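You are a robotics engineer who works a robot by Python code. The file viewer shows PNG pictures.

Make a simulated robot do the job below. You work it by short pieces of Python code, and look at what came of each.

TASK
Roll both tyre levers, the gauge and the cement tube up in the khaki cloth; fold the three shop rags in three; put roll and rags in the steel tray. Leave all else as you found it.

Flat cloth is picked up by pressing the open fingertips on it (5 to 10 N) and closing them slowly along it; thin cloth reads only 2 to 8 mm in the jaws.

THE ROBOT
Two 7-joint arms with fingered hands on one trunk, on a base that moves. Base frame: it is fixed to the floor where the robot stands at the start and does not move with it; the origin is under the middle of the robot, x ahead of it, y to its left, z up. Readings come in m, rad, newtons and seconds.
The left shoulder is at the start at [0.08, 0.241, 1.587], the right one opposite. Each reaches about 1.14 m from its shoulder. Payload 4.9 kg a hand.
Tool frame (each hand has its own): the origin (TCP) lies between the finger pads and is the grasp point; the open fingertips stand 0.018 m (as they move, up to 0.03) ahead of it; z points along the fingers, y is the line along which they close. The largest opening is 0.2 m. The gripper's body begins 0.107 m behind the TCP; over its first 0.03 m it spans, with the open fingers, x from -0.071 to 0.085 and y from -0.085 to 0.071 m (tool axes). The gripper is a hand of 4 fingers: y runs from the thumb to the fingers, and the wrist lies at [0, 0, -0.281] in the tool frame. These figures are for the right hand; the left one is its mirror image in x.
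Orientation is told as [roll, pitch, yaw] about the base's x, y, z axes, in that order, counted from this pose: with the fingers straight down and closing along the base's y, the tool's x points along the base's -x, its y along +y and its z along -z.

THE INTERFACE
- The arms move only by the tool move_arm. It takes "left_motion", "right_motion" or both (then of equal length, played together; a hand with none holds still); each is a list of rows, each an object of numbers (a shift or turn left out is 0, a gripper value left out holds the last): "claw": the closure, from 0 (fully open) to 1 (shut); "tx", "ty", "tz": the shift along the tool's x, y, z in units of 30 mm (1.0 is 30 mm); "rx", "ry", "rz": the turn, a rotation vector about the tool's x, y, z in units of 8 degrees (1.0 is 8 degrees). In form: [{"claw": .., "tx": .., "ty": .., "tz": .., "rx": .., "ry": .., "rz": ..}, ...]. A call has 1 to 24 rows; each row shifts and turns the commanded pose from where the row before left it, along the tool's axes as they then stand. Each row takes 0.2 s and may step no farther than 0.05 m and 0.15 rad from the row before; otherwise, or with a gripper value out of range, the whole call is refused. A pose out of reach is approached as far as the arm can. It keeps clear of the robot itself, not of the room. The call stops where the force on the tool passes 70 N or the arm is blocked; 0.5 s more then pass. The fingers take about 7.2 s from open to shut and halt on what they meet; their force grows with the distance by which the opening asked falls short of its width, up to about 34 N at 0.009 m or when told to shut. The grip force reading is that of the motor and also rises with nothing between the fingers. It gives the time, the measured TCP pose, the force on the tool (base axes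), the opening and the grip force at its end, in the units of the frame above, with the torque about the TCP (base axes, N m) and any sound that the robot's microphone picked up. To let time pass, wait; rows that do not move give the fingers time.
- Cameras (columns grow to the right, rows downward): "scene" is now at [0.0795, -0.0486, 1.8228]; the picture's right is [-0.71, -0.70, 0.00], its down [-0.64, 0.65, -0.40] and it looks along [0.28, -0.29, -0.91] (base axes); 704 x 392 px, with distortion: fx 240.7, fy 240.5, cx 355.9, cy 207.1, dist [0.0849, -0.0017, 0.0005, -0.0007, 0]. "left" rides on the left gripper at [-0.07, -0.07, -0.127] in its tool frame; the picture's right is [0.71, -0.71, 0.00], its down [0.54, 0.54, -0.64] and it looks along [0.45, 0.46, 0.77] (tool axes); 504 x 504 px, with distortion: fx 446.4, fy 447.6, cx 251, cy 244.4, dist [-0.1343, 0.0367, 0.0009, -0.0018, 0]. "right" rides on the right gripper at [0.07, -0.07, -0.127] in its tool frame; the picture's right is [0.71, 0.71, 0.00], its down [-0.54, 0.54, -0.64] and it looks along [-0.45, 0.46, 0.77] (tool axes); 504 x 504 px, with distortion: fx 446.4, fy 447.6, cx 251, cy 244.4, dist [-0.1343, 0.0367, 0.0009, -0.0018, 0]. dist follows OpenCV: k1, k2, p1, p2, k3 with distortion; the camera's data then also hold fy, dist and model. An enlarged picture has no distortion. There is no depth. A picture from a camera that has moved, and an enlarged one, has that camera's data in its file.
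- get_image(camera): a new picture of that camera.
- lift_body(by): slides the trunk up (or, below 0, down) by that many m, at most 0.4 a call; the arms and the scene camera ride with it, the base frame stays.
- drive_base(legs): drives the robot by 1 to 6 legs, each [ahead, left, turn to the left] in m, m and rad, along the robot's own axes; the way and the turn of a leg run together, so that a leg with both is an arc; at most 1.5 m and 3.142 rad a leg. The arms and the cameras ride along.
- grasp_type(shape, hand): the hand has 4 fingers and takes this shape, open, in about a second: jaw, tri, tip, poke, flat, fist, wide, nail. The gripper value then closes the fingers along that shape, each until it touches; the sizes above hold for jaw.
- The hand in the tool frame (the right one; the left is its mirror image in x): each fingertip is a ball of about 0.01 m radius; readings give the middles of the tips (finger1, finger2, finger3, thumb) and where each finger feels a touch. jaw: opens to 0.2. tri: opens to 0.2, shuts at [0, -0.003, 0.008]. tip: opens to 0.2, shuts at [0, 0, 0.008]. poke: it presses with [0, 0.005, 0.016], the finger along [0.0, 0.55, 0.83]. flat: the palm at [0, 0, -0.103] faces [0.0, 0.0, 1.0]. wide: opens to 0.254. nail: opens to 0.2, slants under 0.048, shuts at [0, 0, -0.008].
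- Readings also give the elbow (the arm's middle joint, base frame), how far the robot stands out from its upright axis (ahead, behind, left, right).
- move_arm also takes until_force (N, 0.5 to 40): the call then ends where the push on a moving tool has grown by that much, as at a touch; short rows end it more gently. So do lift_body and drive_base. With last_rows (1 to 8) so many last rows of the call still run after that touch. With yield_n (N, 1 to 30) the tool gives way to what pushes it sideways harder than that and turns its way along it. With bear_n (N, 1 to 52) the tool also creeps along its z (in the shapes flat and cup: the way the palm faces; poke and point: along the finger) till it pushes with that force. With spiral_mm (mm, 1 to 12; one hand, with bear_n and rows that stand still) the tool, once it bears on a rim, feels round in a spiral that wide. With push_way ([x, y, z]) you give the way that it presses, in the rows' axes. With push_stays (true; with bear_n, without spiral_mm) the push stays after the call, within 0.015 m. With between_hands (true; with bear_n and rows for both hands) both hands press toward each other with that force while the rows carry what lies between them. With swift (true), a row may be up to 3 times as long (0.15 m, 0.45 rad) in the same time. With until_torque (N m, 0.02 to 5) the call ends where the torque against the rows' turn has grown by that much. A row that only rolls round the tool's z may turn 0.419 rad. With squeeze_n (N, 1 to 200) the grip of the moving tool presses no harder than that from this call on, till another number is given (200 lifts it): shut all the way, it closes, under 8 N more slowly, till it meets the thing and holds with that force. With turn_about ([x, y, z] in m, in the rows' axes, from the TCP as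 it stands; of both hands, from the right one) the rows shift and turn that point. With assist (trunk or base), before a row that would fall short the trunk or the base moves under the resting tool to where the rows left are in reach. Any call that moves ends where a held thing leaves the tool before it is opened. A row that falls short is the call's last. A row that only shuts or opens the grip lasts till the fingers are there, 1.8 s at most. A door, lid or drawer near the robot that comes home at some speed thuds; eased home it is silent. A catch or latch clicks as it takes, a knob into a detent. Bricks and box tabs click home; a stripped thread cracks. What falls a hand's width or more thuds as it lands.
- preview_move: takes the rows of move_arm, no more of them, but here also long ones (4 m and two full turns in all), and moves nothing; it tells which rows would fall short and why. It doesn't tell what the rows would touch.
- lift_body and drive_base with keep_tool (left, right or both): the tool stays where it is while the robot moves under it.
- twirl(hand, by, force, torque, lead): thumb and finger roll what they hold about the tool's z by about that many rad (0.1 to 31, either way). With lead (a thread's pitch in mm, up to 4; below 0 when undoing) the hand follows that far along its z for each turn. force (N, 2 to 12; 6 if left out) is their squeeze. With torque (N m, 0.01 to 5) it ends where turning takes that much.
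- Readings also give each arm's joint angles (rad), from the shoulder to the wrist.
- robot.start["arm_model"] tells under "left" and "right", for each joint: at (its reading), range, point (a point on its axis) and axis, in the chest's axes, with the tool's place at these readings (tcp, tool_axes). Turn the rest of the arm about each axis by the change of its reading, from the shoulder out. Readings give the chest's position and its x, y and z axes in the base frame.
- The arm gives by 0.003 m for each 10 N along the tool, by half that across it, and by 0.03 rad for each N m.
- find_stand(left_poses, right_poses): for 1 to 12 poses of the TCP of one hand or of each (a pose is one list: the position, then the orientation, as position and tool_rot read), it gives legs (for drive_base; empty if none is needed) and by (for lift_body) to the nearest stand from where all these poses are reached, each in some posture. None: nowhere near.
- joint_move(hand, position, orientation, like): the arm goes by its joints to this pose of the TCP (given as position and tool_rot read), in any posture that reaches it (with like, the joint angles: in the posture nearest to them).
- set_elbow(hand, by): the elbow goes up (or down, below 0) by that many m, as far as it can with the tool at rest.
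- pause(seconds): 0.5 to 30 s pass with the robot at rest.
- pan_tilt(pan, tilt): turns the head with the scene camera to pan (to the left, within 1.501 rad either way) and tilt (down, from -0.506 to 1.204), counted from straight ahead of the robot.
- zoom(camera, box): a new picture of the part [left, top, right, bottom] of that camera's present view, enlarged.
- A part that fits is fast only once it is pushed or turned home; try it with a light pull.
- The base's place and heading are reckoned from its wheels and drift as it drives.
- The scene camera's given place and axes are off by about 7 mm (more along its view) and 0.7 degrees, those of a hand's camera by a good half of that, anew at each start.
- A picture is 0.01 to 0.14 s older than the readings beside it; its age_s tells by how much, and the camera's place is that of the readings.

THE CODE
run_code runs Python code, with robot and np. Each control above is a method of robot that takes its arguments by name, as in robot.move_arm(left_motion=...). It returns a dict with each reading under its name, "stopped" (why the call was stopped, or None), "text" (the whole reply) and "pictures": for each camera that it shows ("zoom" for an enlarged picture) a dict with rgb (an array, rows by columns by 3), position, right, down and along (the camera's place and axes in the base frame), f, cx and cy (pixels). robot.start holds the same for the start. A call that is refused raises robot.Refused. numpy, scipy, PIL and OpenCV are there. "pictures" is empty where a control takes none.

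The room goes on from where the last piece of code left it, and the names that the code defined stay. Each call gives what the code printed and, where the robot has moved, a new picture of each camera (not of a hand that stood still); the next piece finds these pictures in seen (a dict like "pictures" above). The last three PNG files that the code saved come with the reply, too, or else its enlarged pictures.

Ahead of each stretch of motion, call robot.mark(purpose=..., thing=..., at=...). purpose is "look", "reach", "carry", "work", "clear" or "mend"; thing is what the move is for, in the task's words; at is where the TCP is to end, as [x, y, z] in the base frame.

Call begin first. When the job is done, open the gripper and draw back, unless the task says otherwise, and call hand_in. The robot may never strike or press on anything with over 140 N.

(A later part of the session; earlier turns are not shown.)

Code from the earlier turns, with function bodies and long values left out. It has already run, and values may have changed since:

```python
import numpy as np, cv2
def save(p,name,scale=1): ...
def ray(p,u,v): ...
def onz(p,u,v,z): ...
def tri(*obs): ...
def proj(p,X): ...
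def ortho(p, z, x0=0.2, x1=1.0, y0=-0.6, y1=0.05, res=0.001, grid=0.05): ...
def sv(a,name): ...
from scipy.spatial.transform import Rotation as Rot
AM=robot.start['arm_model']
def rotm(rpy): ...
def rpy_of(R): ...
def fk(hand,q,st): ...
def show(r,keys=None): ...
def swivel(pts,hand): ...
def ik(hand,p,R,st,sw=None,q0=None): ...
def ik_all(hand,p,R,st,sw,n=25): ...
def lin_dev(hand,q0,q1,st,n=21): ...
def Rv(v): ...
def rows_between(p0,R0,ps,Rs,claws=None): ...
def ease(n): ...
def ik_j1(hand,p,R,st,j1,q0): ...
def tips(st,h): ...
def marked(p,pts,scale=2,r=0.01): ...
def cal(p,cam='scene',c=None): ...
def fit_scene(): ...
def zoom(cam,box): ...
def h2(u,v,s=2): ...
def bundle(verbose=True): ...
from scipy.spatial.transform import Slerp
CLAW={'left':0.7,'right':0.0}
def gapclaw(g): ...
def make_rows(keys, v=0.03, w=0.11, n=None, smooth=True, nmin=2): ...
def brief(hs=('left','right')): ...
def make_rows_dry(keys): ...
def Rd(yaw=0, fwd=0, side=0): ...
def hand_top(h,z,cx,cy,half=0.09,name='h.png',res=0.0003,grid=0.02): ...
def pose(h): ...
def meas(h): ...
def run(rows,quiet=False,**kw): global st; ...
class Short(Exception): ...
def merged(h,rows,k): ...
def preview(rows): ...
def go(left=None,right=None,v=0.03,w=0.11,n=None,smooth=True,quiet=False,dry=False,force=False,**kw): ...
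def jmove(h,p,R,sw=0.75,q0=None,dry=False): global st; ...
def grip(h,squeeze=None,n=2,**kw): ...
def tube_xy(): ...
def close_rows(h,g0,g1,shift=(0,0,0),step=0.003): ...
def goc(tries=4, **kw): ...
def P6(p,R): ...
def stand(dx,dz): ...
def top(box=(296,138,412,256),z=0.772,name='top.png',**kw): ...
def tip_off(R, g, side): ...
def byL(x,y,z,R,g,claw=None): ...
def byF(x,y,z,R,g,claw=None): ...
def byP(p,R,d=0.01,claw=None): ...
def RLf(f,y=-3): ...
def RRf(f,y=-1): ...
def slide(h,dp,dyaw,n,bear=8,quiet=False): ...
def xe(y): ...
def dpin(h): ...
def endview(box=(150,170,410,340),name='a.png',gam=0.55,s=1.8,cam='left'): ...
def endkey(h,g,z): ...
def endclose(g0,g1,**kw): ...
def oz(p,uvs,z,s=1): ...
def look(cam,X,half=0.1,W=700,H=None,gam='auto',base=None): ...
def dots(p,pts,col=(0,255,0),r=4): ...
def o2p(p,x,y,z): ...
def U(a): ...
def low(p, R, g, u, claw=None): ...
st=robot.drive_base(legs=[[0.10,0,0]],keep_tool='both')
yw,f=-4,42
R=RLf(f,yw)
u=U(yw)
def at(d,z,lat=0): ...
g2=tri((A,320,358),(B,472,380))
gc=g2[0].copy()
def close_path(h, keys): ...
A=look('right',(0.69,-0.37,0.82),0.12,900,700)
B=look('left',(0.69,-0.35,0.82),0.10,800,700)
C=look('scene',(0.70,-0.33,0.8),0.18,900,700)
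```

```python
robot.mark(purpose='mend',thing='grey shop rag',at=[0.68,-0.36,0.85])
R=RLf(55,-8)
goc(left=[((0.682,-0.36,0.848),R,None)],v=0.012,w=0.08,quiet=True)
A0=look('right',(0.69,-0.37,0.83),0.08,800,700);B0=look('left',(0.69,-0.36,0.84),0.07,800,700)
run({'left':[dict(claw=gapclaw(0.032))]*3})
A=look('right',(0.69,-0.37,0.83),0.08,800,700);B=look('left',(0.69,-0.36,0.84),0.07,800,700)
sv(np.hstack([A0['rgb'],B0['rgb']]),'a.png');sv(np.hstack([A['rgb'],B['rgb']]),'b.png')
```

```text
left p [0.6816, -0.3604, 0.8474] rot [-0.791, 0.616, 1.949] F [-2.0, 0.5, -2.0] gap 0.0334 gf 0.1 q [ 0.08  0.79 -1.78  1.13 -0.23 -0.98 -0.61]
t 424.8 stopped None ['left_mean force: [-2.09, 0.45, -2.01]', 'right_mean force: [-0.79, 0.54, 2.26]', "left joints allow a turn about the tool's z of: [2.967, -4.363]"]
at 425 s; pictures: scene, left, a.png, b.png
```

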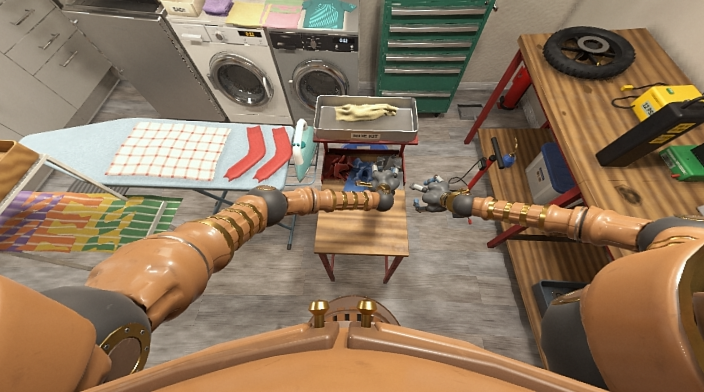

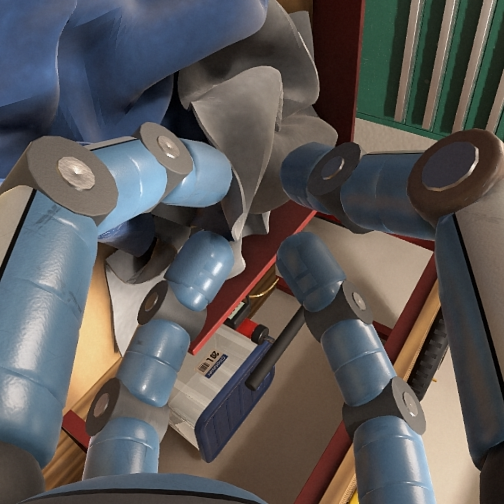

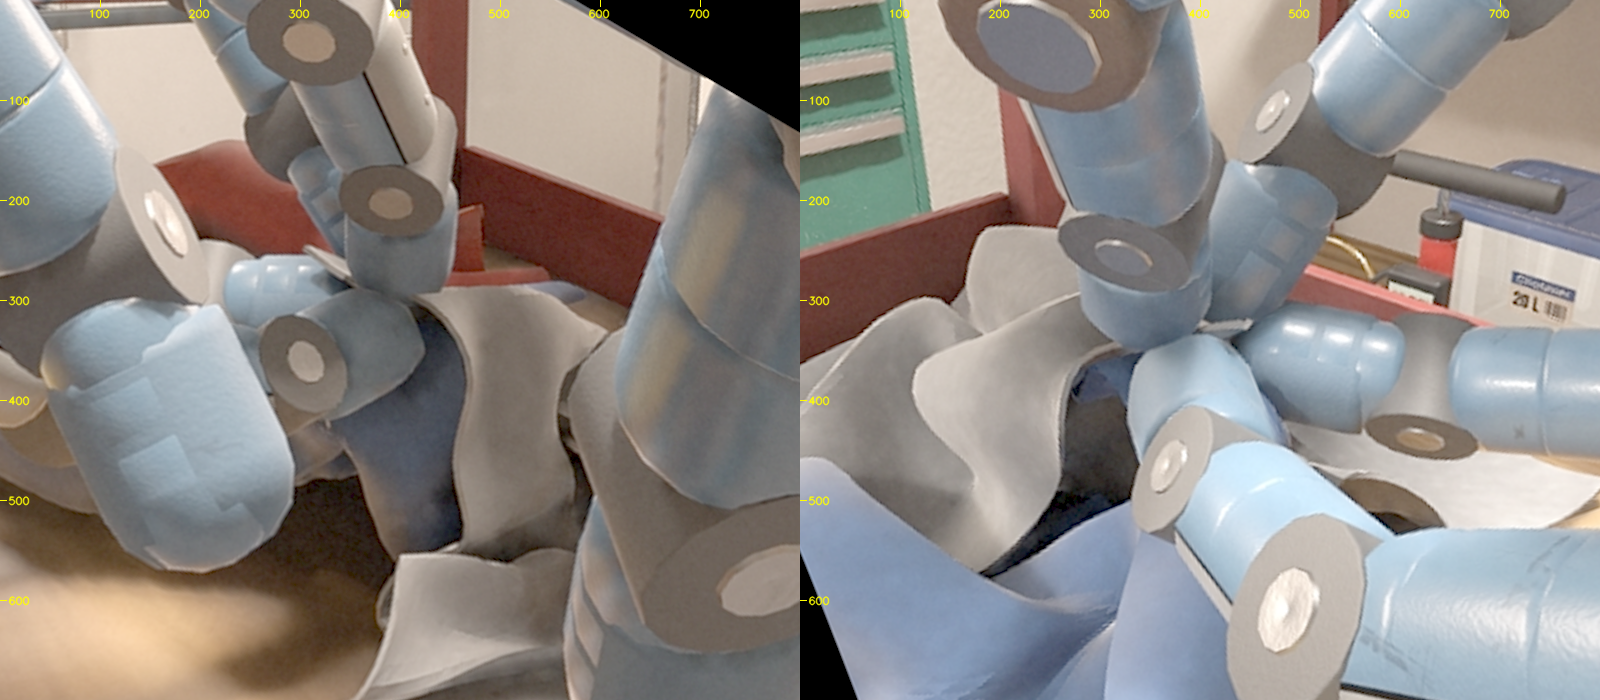

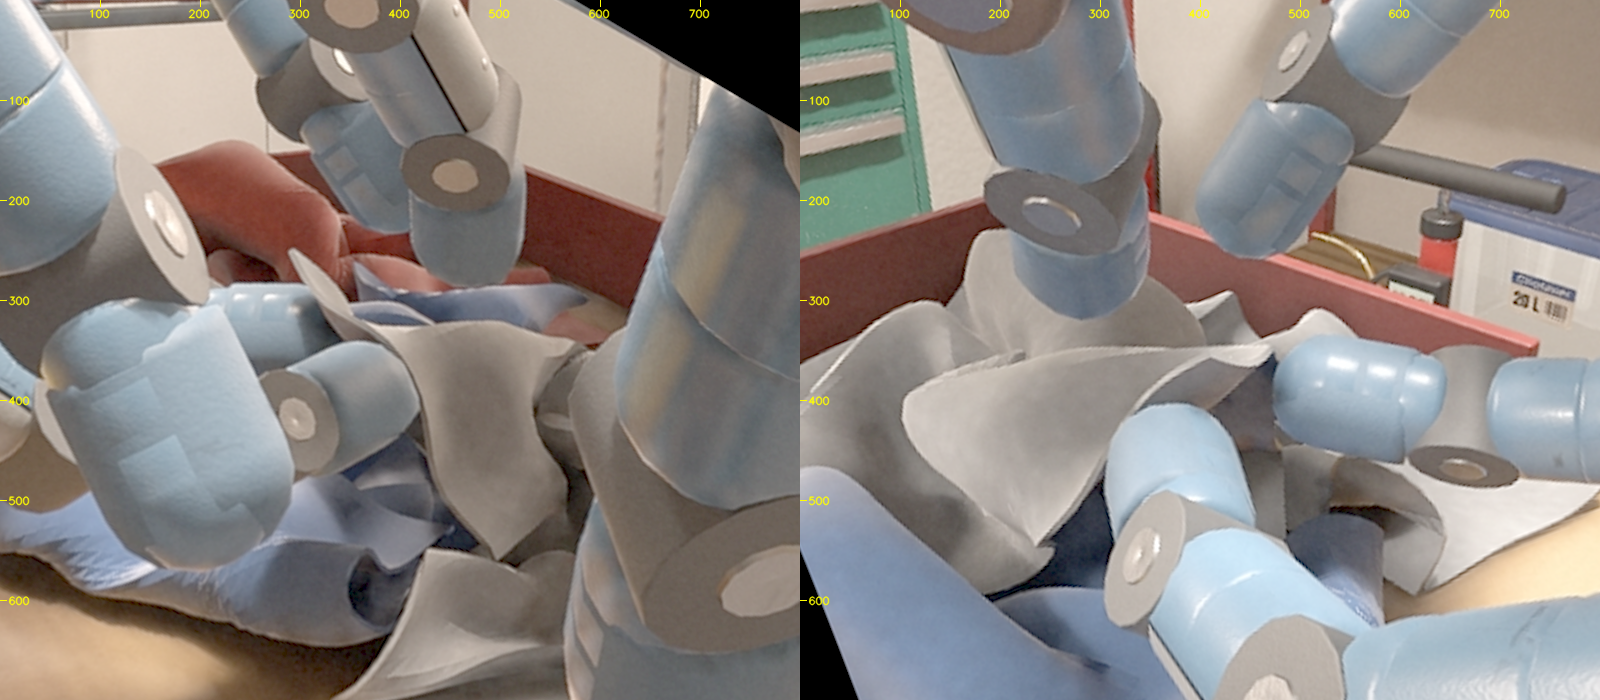

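```python
grip('left',10,n=3)
B0=look('left',pose('left')[0],0.06,700,700)
robot.mark(purpose='carry',thing='grey shop rag',at=[0.57,-0.37,0.95])
goc(left=[((0.64,-0.37,0.885),RLf(52,-6),None),((0.575,-0.365,0.94),RLf(45,-4),None)],v=0.016,w=0.08)
A=look('right',(0.64,-0.40,0.85),0.14,900,800);C=look('scene',(0.66,-0.33,0.82),0.22,900,700)
sv(A['rgb'],'a.png');sv(B0['rgb'],'b.png');sv(C['rgb'],'c.png')
```

```text
left p [0.6815, -0.3605, 0.8474] rot [-0.791, 0.616, 1.949] F [-1.5, 0.2, -2.2] gap 0.0 gf 10.3 q [ 0.08  0.79 -1.78  1.13 -0.23 -0.98 -0.61]
t 427.3 stopped None ['left_mean force: [-2.06, 0.37, -1.99]', 'right_mean force: [-0.81, 0.53, 2.27]', "left joints allow a turn about the tool's z of: [2.967, -4.363]"]
left p [0.5748, -0.365, 0.9401] rot [-0.618, 0.52, 2.119] F [-1.3, -0.1, -2.2] gap 0.0 gf 10.1 q [ 0.22  0.82 -1.78  1.61  0.   -1.4  -0.78]
t 430.3 stopped None ["left joints allow a turn about the tool's z of: [3.142, -4.538]"]
at 431 s; pictures: scene, left, a.png, b.png, c.png
```

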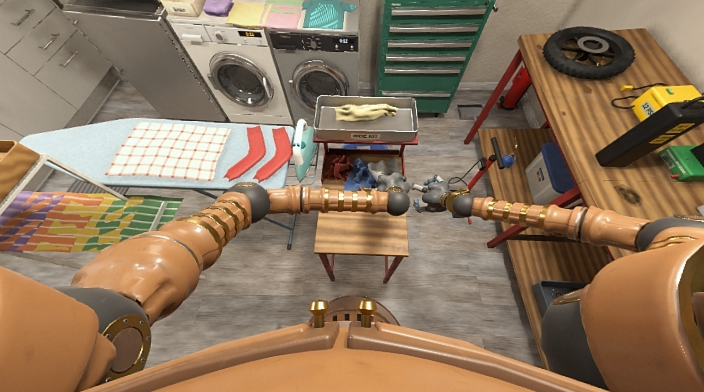

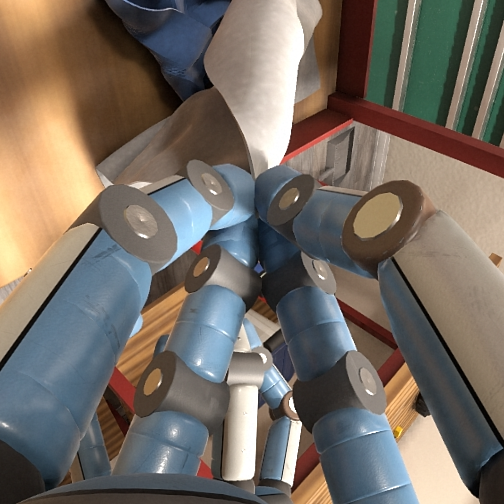

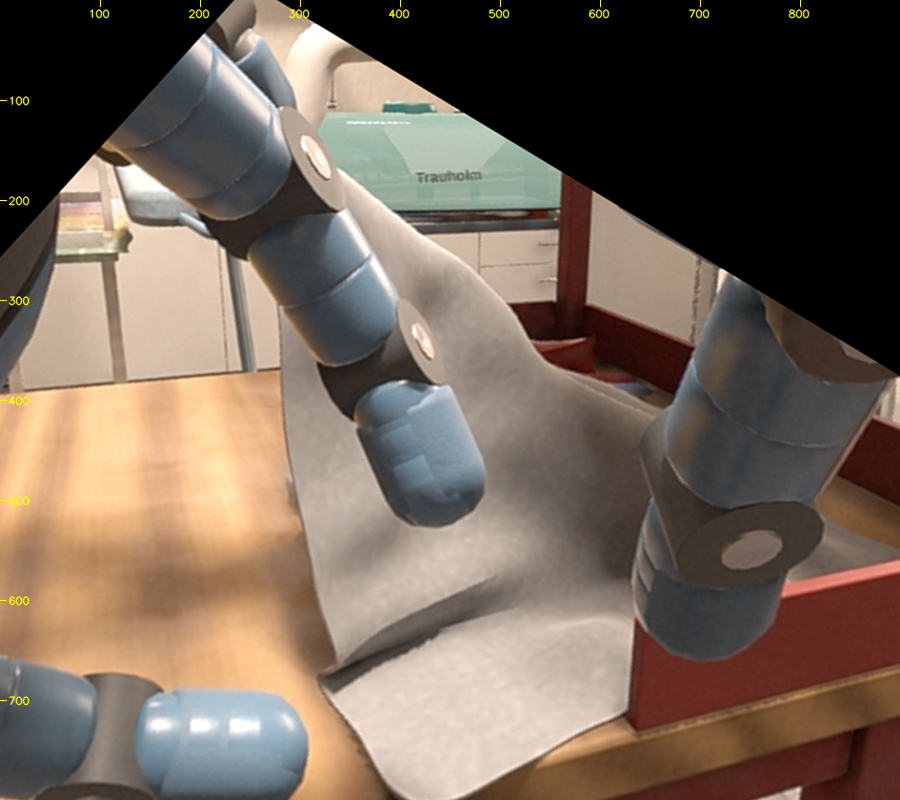

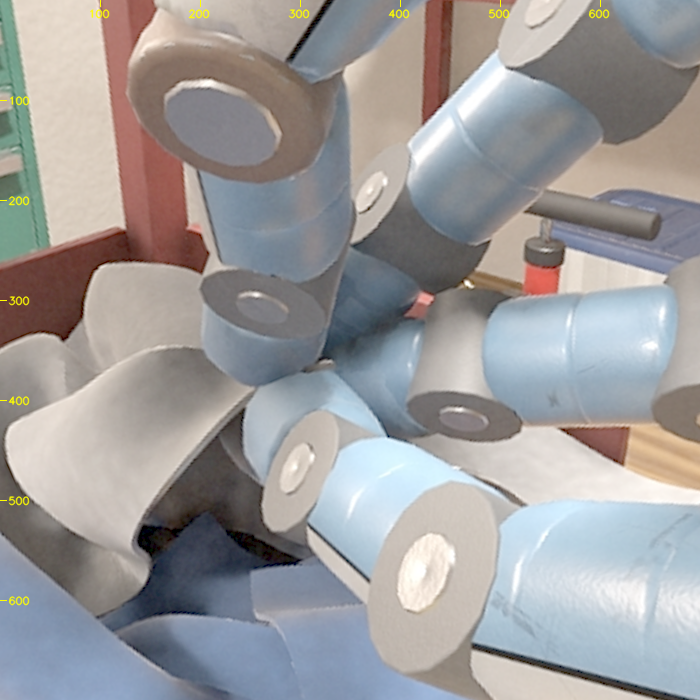

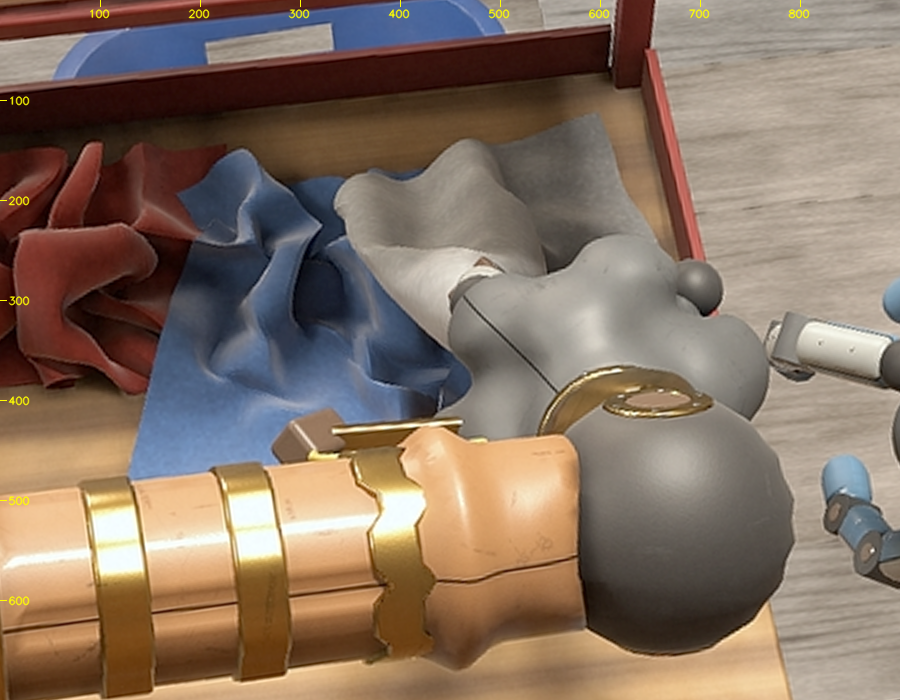

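```python
A=look('right',(0.615,-0.46,0.78),0.075,900,800);B=look('left',(0.615,-0.46,0.78),0.10,800,800)
sv(A['rgb'],'a.png');sv(B['rgb'],'b.png');print(tips(st,'right'))
hand_top('right',0.772,0.61,-0.45,half=0.1,name='c.png');
```

```text
[[ 0.5797 -0.5587  0.8233]
 [ 0.558  -0.5025  0.8228]
 [ 0.6001 -0.4863  0.864 ]
 [ 0.6222 -0.5418  0.8632]]
at 431 s; pictures: a.png, b.png, c.png
```

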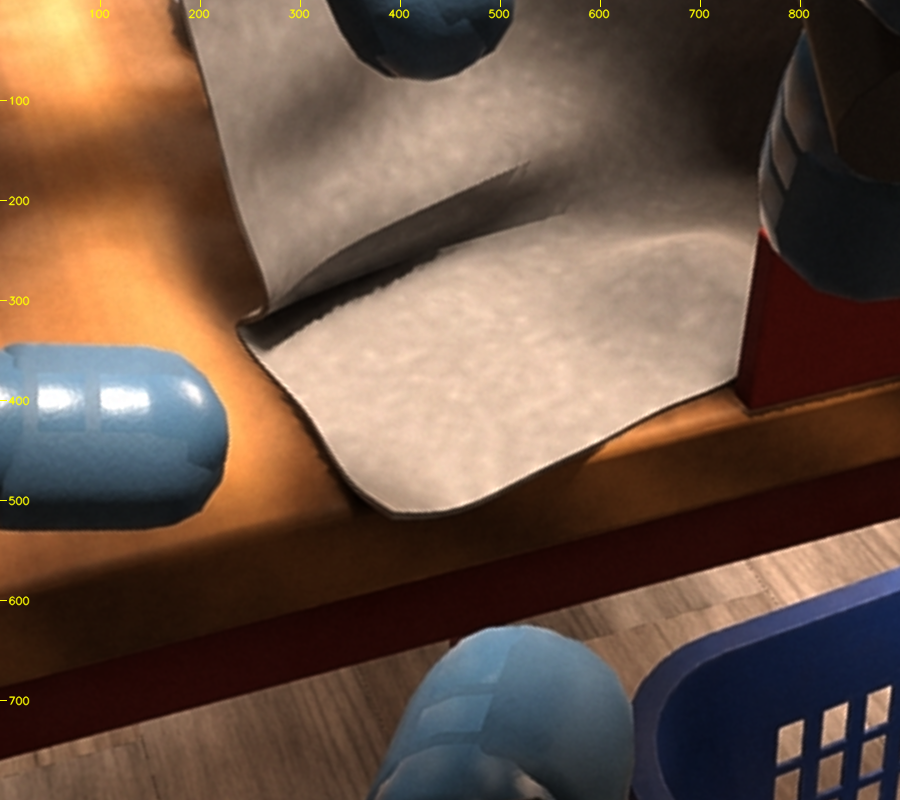

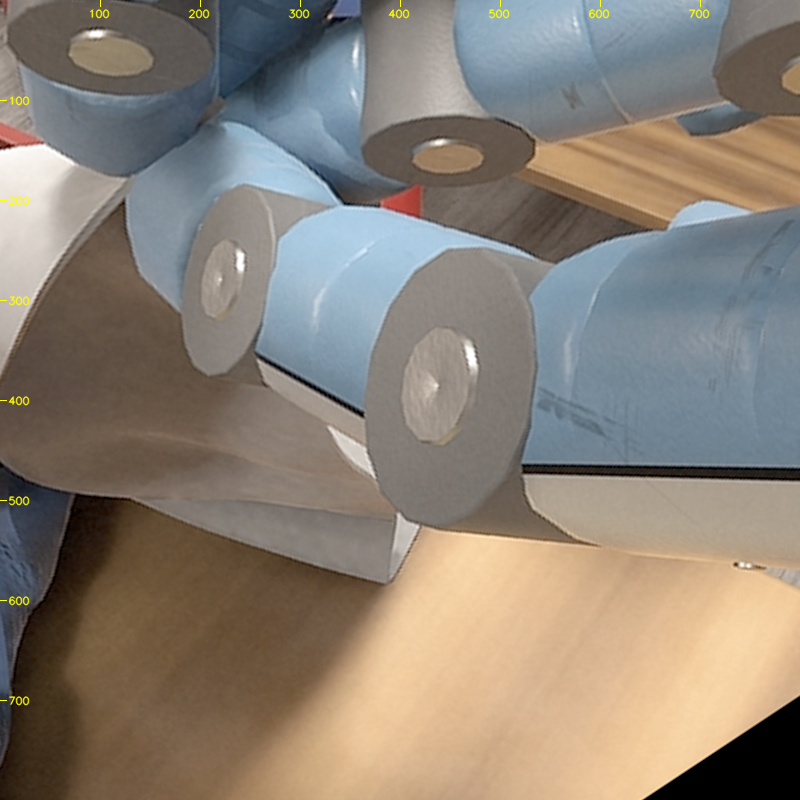

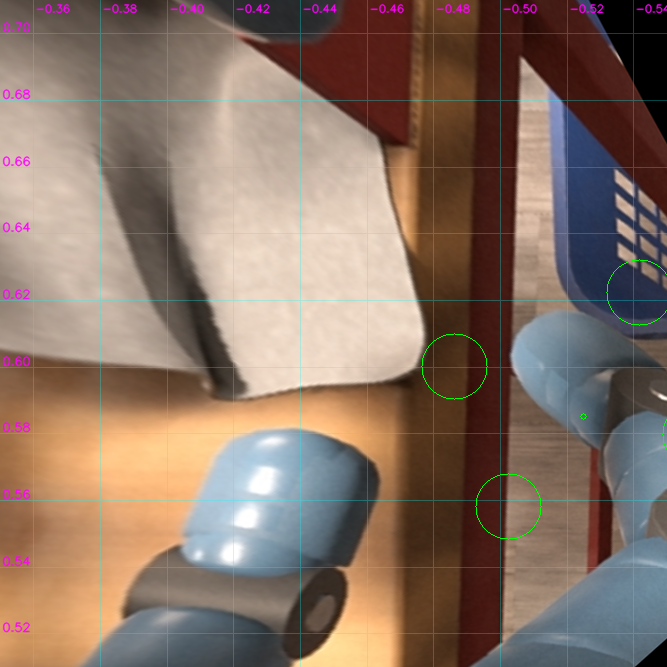

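```python
robot.mark(purpose='work',thing='grey shop rag',at=[0.53,-0.31,1.12])
k=[((0.54,-0.34,1.03),RLf(30,-2),None),((0.53,-0.31,1.12),RLf(15,0),None)]
goc(left=k,v=0.016,w=0.08)
A=look('right',(0.58,-0.34,0.88),0.18,900,900);C=look('scene',(0.58,-0.33,0.88),0.22,900,800);B=look('left',(0.56,-0.34,0.88),0.16,800,800)
sv(A['rgb'],'a.png');sv(B['rgb'],'b.png');sv(C['rgb'],'c.png')
```

```text
left p [0.5299, -0.3105, 1.1187] rot [-0.189, 0.183, 2.34] F [-2.0, -0.7, -2.7] gap 0.0 gf 9.9 q [ 0.27  0.98 -1.41  1.88  0.75 -1.83 -0.97]
t 434.8 stopped None ["left joints allow a turn about the tool's z of: [2.443, -4.189]"]
at 436 s; pictures: scene, left, a.png, b.png, c.png
```

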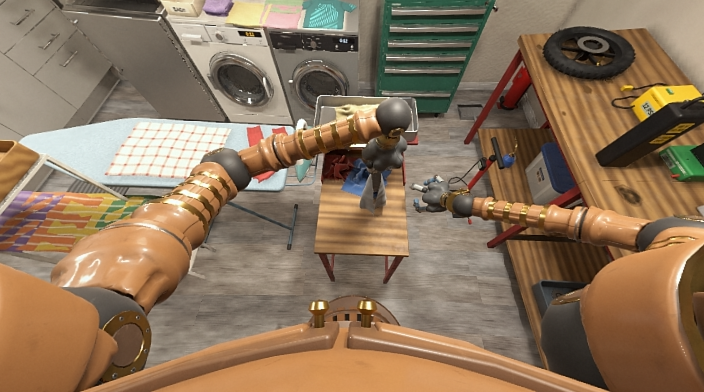

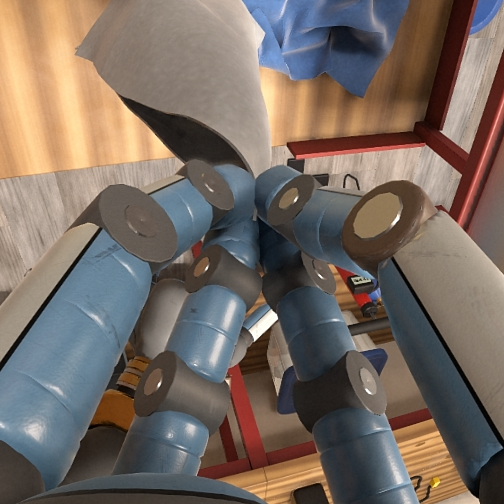

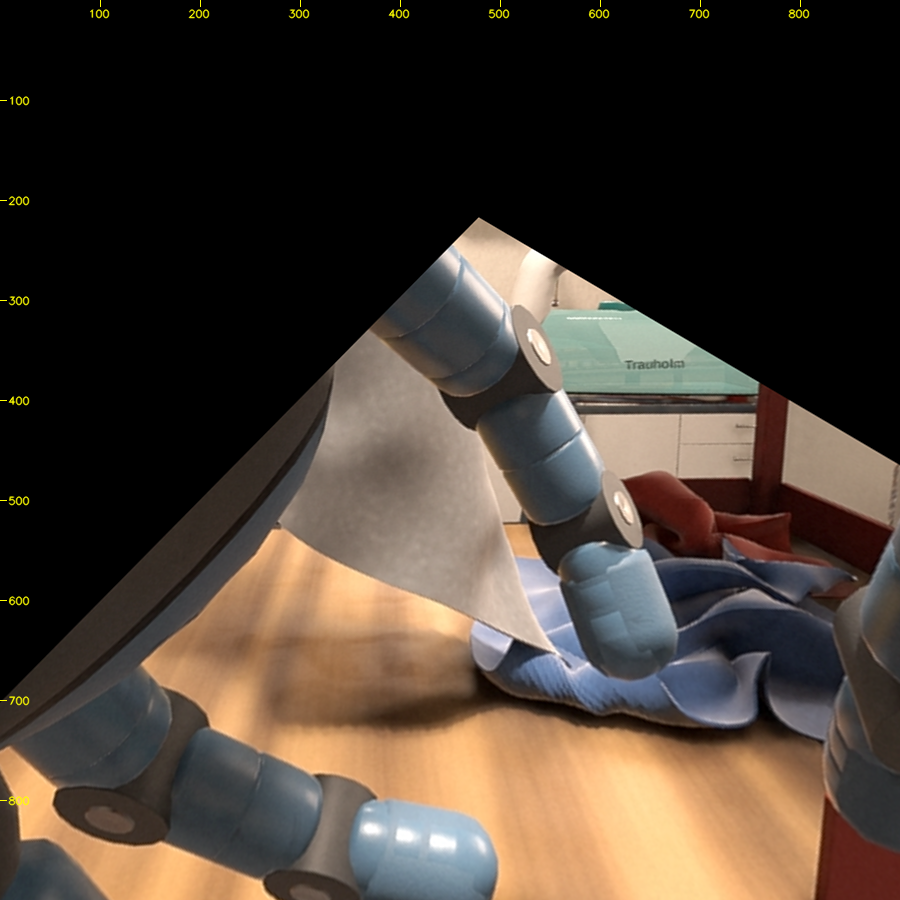

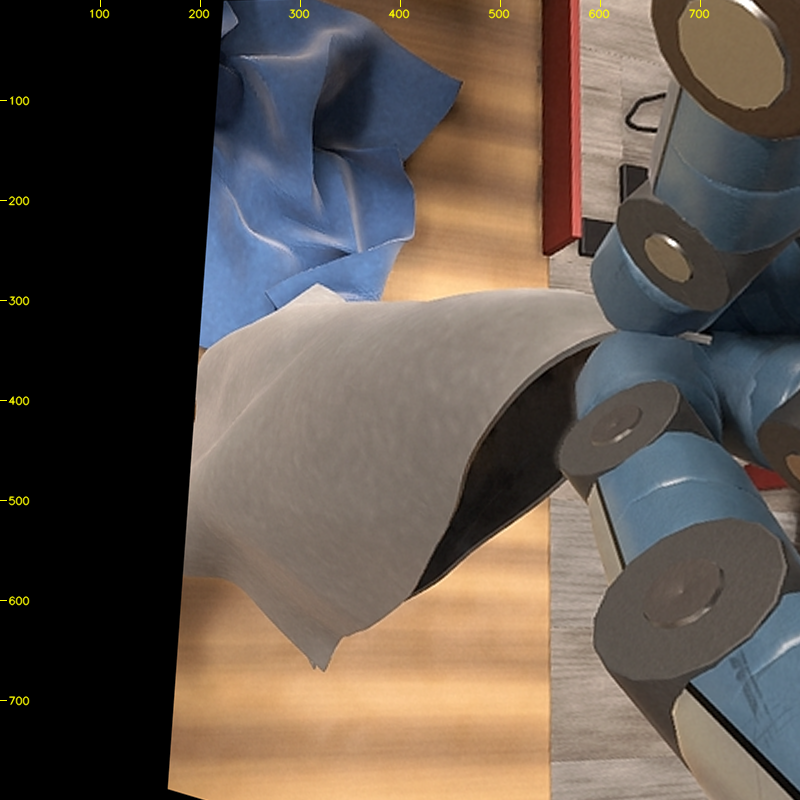

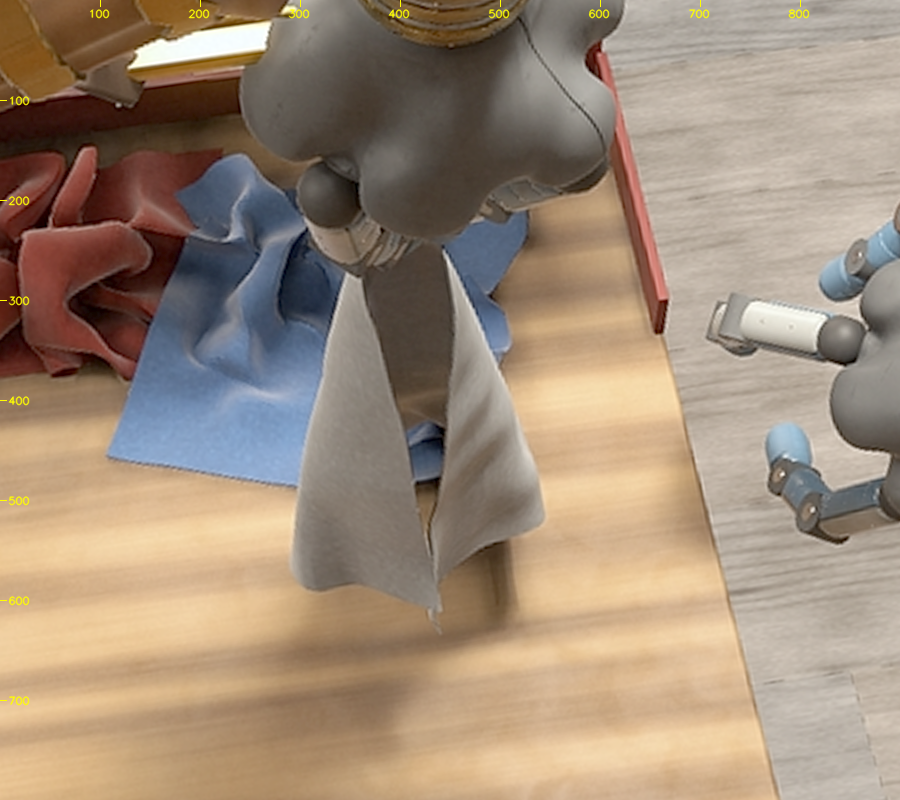

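```python
t=tri((C,439,630),(B,322,670),(A,277,524));print(t)
X=t[0]
print('right bulge',tri((C,545,520),(A,400,585)))
C2=look('scene',X+[0.02,0,0.02],0.07,800,800);B2=look('left',X+[0.01,0,0.02],0.05,800,800);A2=look('right',X+[0.02,0,0.0],0.06,800,800)
sv(A2['rgb'],'a.png');sv(B2['rgb'],'b.png');sv(C2['rgb'],'c.png')
```

```text
(array([ 0.479 , -0.3102,  0.846 ]), [0.0061, 0.0271, 0.0292])
right bulge (array([ 0.5468, -0.3691,  0.8289]), [0.0122, 0.0122])
at 437 s; pictures: a.png, b.png, c.png
```

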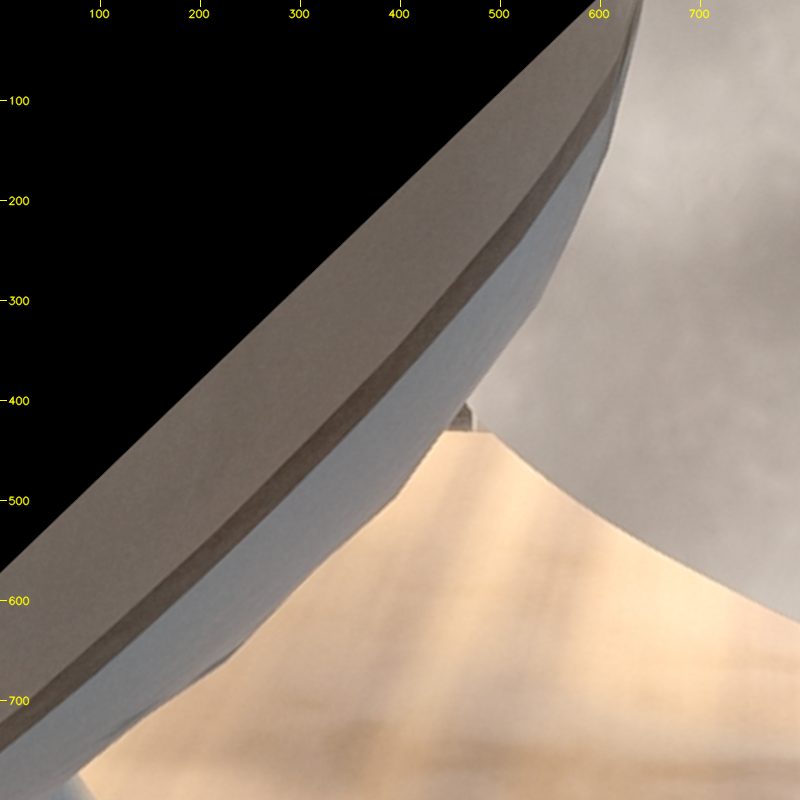

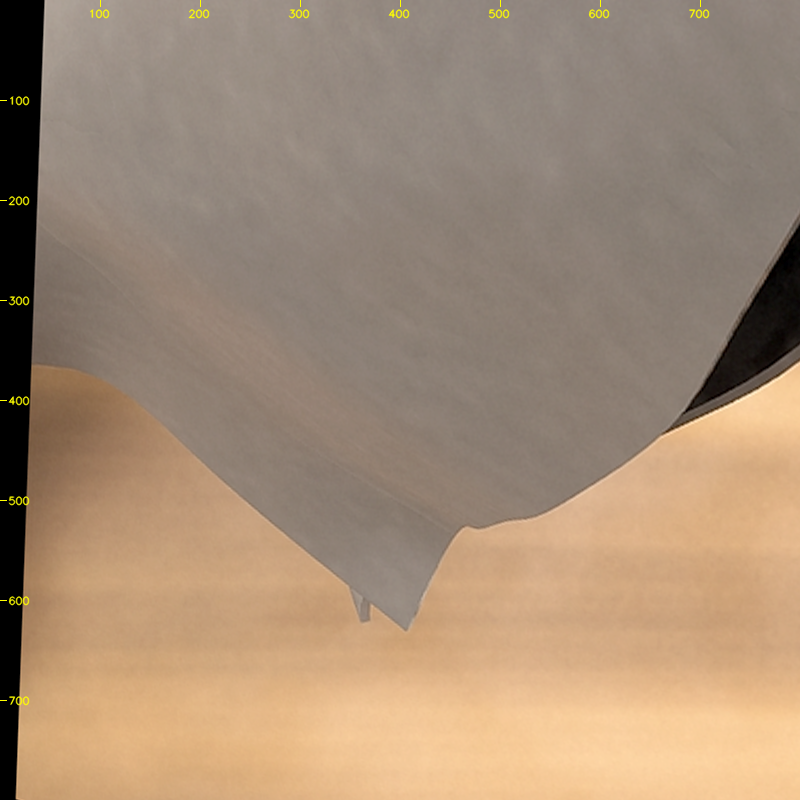

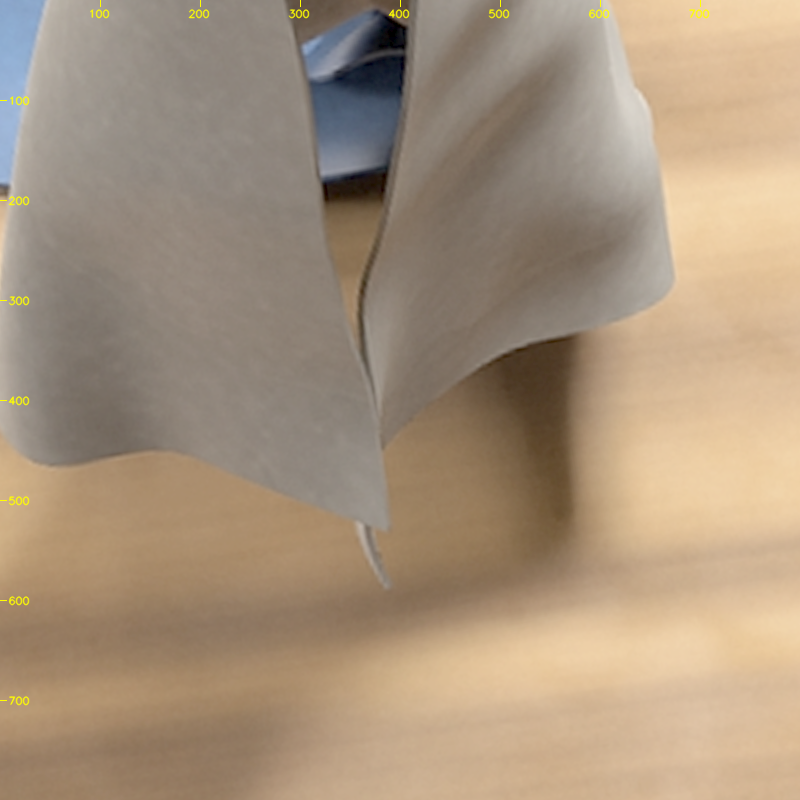

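```python
cL=tri((C2,388,528),(B2,407,630));cR=tri((C2,388,588),(B2,365,621));print(cL,cR)
print('far corner',tri((A,570,668),(B,318,285)))
print('pinch',tips(st,'left').mean(0))
P=tips(st,'left').mean(0)
def online(p,u,v,a,b):
    o,d=ray(p,u,v);e=(b-a)/np.linalg.norm(b-a);M=np.stack([d,-e],1);t=np.linalg.lstsq(M,a-o,rcond=None)[0];return o+t[0]*d
for nm,uvs,c in(('L',((362,280),(385,360),(405,430),(418,510)),cL[0]),('R',((452,300),(448,400),(442,470),(431,520)),cR[0])):
    print(nm,[np.round(online(C,u,v,P,c),3).tolist() for u,v in uvs])
```

```text
(array([ 0.4625, -0.3029,  0.8924]), [0.0013, 0.0013]) (array([ 0.4616, -0.3029,  0.8712]), [0.0015, 0.0015])
far corner (array([ 0.6345, -0.3316,  0.7792]), [0.0002, 0.0002])
pinch [ 0.5328 -0.3091  1.1074]
L [[0.524, -0.284, 1.073], [0.51, -0.29, 1.033], [0.498, -0.295, 0.996], [0.483, -0.298, 0.952]]
R [[0.517, -0.319, 1.06], [0.502, -0.315, 1.009], [0.491, -0.31, 0.97], [0.483, -0.304, 0.941]]
at 437 s; pictures: none, as the robot has not moved
```

```python
def Rroll(R,a): return R@Rv([0,0,np.radians(a)])
for roll in(90,0):
  for yw in(0,-12):
    R=Rroll(RRf(75,yw),roll);print('roll',roll,'yaw',yw,'cam',np.round(R@[0.07,-0.07,-0.127],3))
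    for p in((0.45,-0.31,1.01),(0.515,-0.315,1.0),(0.478,-0.306,0.888)):
        q,e,pts=ik('right',np.array(p),R,st,0.75,st['right_joint angles']);print('   ',np.round(q,2),round(e,4))
    go(right=[((0.47,-0.45,0.95),Rroll(RRf(62,8),roll/2),gapclaw(0.045)),((0.44,-0.315,1.01),R,gapclaw(0.04)),((0.515,-0.315,1.0),R,None),((0.478,-0.306,0.888),R,None)],dry=True)
```

```text
roll 90 yaw 0 cam [-0.148 -0.    -0.063]
    [ 1.01  0.81 -2.56  2.08 -0.87 -1.59  0.98] 0.0113
    [ 1.38  0.63 -2.5   1.99 -0.97 -1.18  0.79] 0.0
    [ 1.1   0.64 -2.56  1.71 -1.01 -1.34  1.13] 0.0062
rows 26 right hand would fall short: row 5, 6, 7, 8, 9, 10, 11, 12, 13 (row 5: joint 1, 3 at its end (1 is at the shoulder); short by 0.007 m and 0.035 rad; the last pose is in reach with the trunk moved by 0.05 m; with assist the robot looks for a place from which the rows are in reach)
right fingertips at the last pose, as now bent (base frame): [[0.478, -0.275, 0.856], [0.494, -0.275, 0.915], [0.493, -0.336, 0.915], [0.478, -0.336, 0.856]]
roll 90 yaw -12 cam [-0.145  0.031 -0.063]
    [ 1.08  0.64 -2.51  2.02 -0.94 -1.69  0.91] 0.0
    [ 1.13  0.59 -2.38  1.93 -0.92 -1.51  0.86] 0.0
    [ 1.06  0.53 -2.47  1.65 -0.98 -1.51  1.11] 0.0
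rows 28 right hand would fall short: row 6, 7, 8, 9, 10, 11, 12, 13, 14 (row 6: joint 1, 3 at its end (1 is at the shoulder); short by 0.033 m and 0.209 rad; another posture of the arm reaches the last pose; with assist the robot looks for a place from which the rows are in reach)
right fingertips at the last pose, as now bent (base frame): [[0.484, -0.275, 0.857], [0.5, -0.279, 0.915], [0.487, -0.338, 0.915], [0.471, -0.335, 0.857]]
roll 0 yaw 0 cam [-0.123 -0.099  0.033]
    [ 1.01  0.81 -2.56  2.08 -0.87 -1.59 -0.59] 0.0113
    [ 1.38  0.63 -2.5   1.99 -0.97 -1.18 -0.78] 0.0
    [ 1.1   0.64 -2.56  1.71 -1.01 -1.34 -0.44] 0.0062
rows 19 right hand would fall short: row 7, 8, 9, 10, 11, 19 (row 7: joint 3 at its end (1 is at the shoulder); short by 0.023 m and 0.052 rad; another posture of the arm reaches the last pose; with assist the robot looks for a place from which the rows are in reach)
right fingertips at the last pose, as now bent (base frame): [[0.478, -0.336, 0.856], [0.479, -0.275, 0.856], [0.493, -0.275, 0.915], [0.493, -0.336, 0.915]]
roll 0 yaw -12 cam [-0.141 -0.071  0.033]
    [ 1.08  0.64 -2.51  2.02 -0.94 -1.69 -0.66] 0.0
    [ 1.13  0.59 -2.38  1.93 -0.92 -1.51 -0.71] 0.0
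    [ 1.06  0.53 -2.47  1.65 -0.98 -1.51 -0.46] 0.0
rows 19 right hand would fall short: row 7, 8, 9, 10, 11, 12, 18, 19 (row 7: joint 3 at its end (1 is at the shoulder); short by 0.023 m and 0.07 rad; another posture of the arm reaches the last pose; with assist the robot looks for a place from which the rows are in reach)
right fingertips at the last pose, as now bent (base frame): [[0.471, -0.335, 0.857], [0.485, -0.276, 0.856], [0.499, -0.279, 0.915], [0.487, -0.338, 0.915]]
at 437 s; pictures: scene
```

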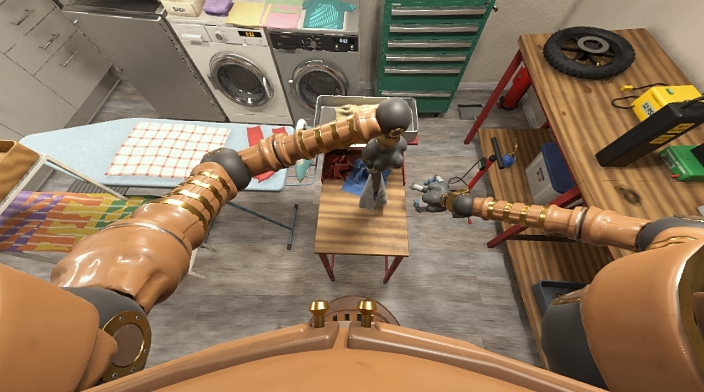

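```python
def Rside(yw,f=75): return Rroll(RRf(f,yw),90)
P0=tips(st,'left').mean(0)
def turned(X,yw,Pn): return Pn+Rv([0,0,np.radians(yw)])@(np.array(X)-P0)
Pn=np.array([0.53,-0.28,1.125])
for yw in(50,65,80):
    R=Rside(yw);print('yaw',yw)
    ps=[turned(p,yw,Pn) for p in((0.42,-0.31,0.99),(0.515,-0.315,1.0),(0.478,-0.306,0.888))]
    for p in ps:
        q,e,pts=ik('right',p,R,st,0.75,st['right_joint angles']);print('   ',np.round(p,3),np.round(q,2),round(e,4))
    go(right=[(ps[0],R,gapclaw(0.045)),(ps[1],R,None),(ps[2],R,None)],left=[byP(Pn,RLf(10,yw),0.012)]*3,dry=True)
```

```text
yaw 50
    [ 0.458 -0.367  1.008] [ 1.86  0.85 -2.39  1.97 -1.08  0.27  0.78] 0.0026
    [ 0.523 -0.297  1.018] [ 1.86  0.58 -2.27  1.92  1.46 -0.43 -1.87] 0.0
    [ 0.492 -0.32   0.906] [ 1.86  0.59 -2.37  1.67 -1.03  0.39  0.55] 0.0008
rows 23 every row is in reach
left fingertips at the last pose, as now bent (base frame): [[0.518, -0.281, 1.124], [0.529, -0.288, 1.123], [0.54, -0.278, 1.124], [0.528, -0.27, 1.127]]
right fingertips at the last pose, as now bent (base frame): [[0.469, -0.3, 0.874], [0.479, -0.287, 0.933], [0.525, -0.327, 0.933], [0.515, -0.339, 0.874]]
yaw 65
    [ 0.483 -0.383  1.008] [ 1.86  0.65 -2.09  1.79 -1.25  0.86  0.85] 0.0017
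    [ 0.528 -0.299  1.018] [ 1.69  0.54 -2.01  1.78 -1.43  0.78  1.  ] 0.0
    [ 0.504 -0.328  0.906] [ 1.77  0.47 -2.07  1.51 -1.26  0.86  0.64] 0.0
rows 22 every row is in reach
left fingertips at the last pose, as now bent (base frame): [[0.518, -0.284, 1.123], [0.531, -0.288, 1.123], [0.538, -0.276, 1.124], [0.525, -0.27, 1.127]]
right fingertips at the last pose, as now bent (base frame): [[0.476, -0.315, 0.874], [0.483, -0.3, 0.932], [0.538, -0.326, 0.933], [0.531, -0.341, 0.874]]
yaw 80
    [ 0.511 -0.391  1.008] [ 1.56  0.53 -1.68  1.55 -1.29  1.28  0.79] 0.0
    [ 0.533 -0.299  1.018] [ 1.4   0.53 -1.71  1.6  -1.31  1.09  0.87] 0.0
    [ 0.517 -0.333  0.906] [ 1.38  0.47 -1.68  1.3  -1.25  1.18  0.57] 0.0
rows 22 every row is in reach
left fingertips at the last pose, as now bent (base frame): [[0.52, -0.287, 1.123], [0.533, -0.287, 1.123], [0.537, -0.273, 1.124], [0.523, -0.271, 1.127]]
right fingertips at the last pose, as now bent (base frame): [[0.487, -0.328, 0.874], [0.49, -0.311, 0.933], [0.55, -0.323, 0.933], [0.547, -0.338, 0.874]]
at 437 s; pictures: scene
```

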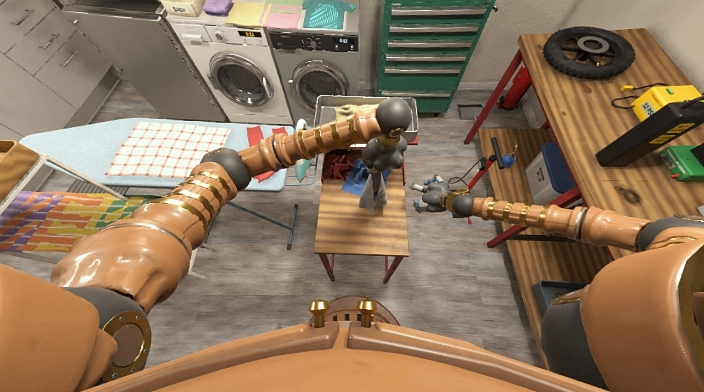

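```python
print(np.round(AM['right']['range'],2).tolist());print(np.round(AM['left']['range'],2).tolist())
def track(h,keys,sw=None,n=4,q=None,s=None):
    s=s or st;p,R=pose(h);q=np.array(q if q is not None else st[h+'_joint angles'])
    for k in keys:
        S=Slerp([0,1],Rot.from_matrix([R,k[1]]))
        for t in np.arange(1,n+1)/n:
            q,e,pts=ik(h,p+(np.array(k[0])-p)*t,S(t).as_matrix(),s,sw,q)
        print('  ',h,np.round(k[0],3),np.round(q,2),'e',round(e,4),'sw',round(swivel(pts,h),2));p,R=np.array(k[0]),k[1]
    return q
for yw in(65,80):
    R=Rside(yw,72);ps=[turned(p,yw,Pn) for p in((0.42,-0.31,0.99),(0.515,-0.315,1.0),(0.478,-0.306,0.888))]
    track('right',[(p,R) for p in ps]+[((0.53,-0.39,1.12),RRf(10,0))]);print()
```

```text
[[-1.87, 1.87], [-1.15, 2.16], [-2.57, 2.57], [0.03, 2.57], [-2.86, 2.86], [-2.01, 2.01], [-3.0, 3.0]]
[[-1.87, 1.87], [-1.15, 2.16], [-2.57, 2.57], [0.03, 2.57], [-2.86, 2.86], [-2.01, 2.01], [-3.0, 3.0]]
   right [ 0.483 -0.383  1.008] [ 1.24  1.3  -2.45  1.82  0.54  0.42 -0.47] e 0.0 sw 2.0
   right [ 0.528 -0.299  1.018] [ 1.12  1.2  -2.33  1.81  0.58  0.27 -0.47] e 0.0 sw 1.78
   right [ 0.504 -0.328  0.906] [ 1.11  1.07 -2.44  1.55  0.52  0.46 -0.51] e 0.0 sw 1.87
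   right [ 0.53 -0.39  1.12] [ 0.45  2.11 -2.45  2.11  1.43 -0.57 -0.77] e 0.0 sw 2.54

   right [ 0.511 -0.391  1.008] [ 0.97  1.42 -2.53  1.59  0.48  0.75 -0.32] e 0.0 sw 2.28
   right [ 0.533 -0.299  1.018] [ 0.87  1.37 -2.43  1.63  0.53  0.6  -0.32] e 0.0 sw 2.13
   right [ 0.517 -0.333  0.906] [ 0.85  1.19 -2.52  1.34  0.48  0.76 -0.36] e 0.0 sw 2.19
   right [ 0.53 -0.39  1.12] [ 0.38  2.15 -2.54  2.11  1.45 -0.49 -0.75] e 0.0 sw 2.63
at 437 s; pictures: none, as the robot has not moved
```

```python
print(st['right_elbow'],st['right_joint angles'])
for yw in(65,80):
    R=Rside(yw,72);ps=[turned(p,yw,Pn) for p in((0.42,-0.31,0.99),(0.515,-0.315,1.0),(0.478,-0.306,0.888))]
    kr=[(ps[0],R,None),(ps[1],R,None),(ps[2],R,None),((0.53,-0.39,1.12),RRf(20,0),None),((0.6,-0.39,1.38),RRf(35,0),None),((0.72,-0.39,1.38),RRf(30,0),None),((0.78,-0.39,1.1),RRf(10,0),None)]
    kl=[byP(Pn,RLf(10,yw),0.012)]*3+[((0.53,-0.15,1.12),RLf(20,0),None),((0.6,-0.15,1.38),RLf(35,0),None),((0.72,-0.15,1.38),RLf(30,0),None),((0.78,-0.15,1.1),RLf(10,0),None)]
    go(right=kr,left=kl,dry=True)
```

```text
[0.185, -0.819, 1.33] [1.194, 1.162, -2.365, 1.688, -0.007, -0.417, -1.058]
rows 60 every row is in reach
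left fingertips at the last pose, as now bent (base frame): [[0.773, -0.141, 1.087], [0.775, -0.155, 1.087], [0.789, -0.156, 1.088], [0.789, -0.142, 1.091]]
right fingertips at the last pose, as now bent (base frame): [[0.751, -0.42, 1.087], [0.751, -0.359, 1.086], [0.811, -0.359, 1.098], [0.811, -0.42, 1.098]]
rows 61 every row is in reach
left fingertips at the last pose, as now bent (base frame): [[0.773, -0.142, 1.087], [0.776, -0.155, 1.087], [0.79, -0.156, 1.088], [0.789, -0.142, 1.091]]
right fingertips at the last pose, as now bent (base frame): [[0.751, -0.42, 1.087], [0.751, -0.359, 1.086], [0.811, -0.359, 1.098], [0.811, -0.42, 1.098]]
at 437 s; pictures: scene
```

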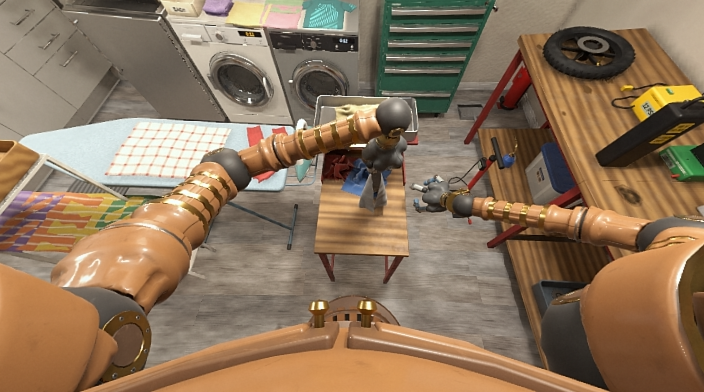

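```python
yw=75;Pn=np.array([0.53,-0.26,1.13]);R=Rside(yw,74);pv=turned((0.395,-0.308,0.955),yw,Pn);print(pv)
robot.mark(purpose='reach',thing='grey shop rag',at=[float(a) for a in pv])
goc(right=[(pv,R,gapclaw(0.042))],left=[byP(Pn,RLf(8,yw),0.012)],v=0.02,w=0.09)
robot.pause(seconds=0.6)
X=turned((0.48,-0.305,0.95),yw,Pn)
A=look('right',X,0.12,800,900);C=look('scene',X+[0.02,0.03,-0.02],0.16,900,900);B=look('left',X+[0,0,-0.05],0.13,800,800)
sv(A['rgb'],'a.png');sv(B['rgb'],'b.png');sv(C['rgb'],'c.png')
```

```text
[ 0.4933 -0.3928  0.9776]
left p [0.5291, -0.2618, 1.1408] rot [-0.101, 0.103, -2.627] F [-2.9, -1.6, -3.9] gap 0.0 gf 9.5 q [ 0.29  1.29 -1.57  1.76  1.24 -1.75  0.4 ]
right p [0.4931, -0.3913, 0.9774] rot [1.189, -0.747, 0.005] F [1.3, 1.6, 1.7] gap 0.041 gf 0.1 q [ 1.11  1.29 -2.48  1.61  0.36  0.67 -0.3 ]
t 441.3 stopped None ["left joints allow a turn about the tool's z of: [3.316, -2.618]", "right joints allow a turn about the tool's z of: [3.316, -3.665]"]
at 442 s; pictures: scene, right, left, a.png, b.png, c.png
```

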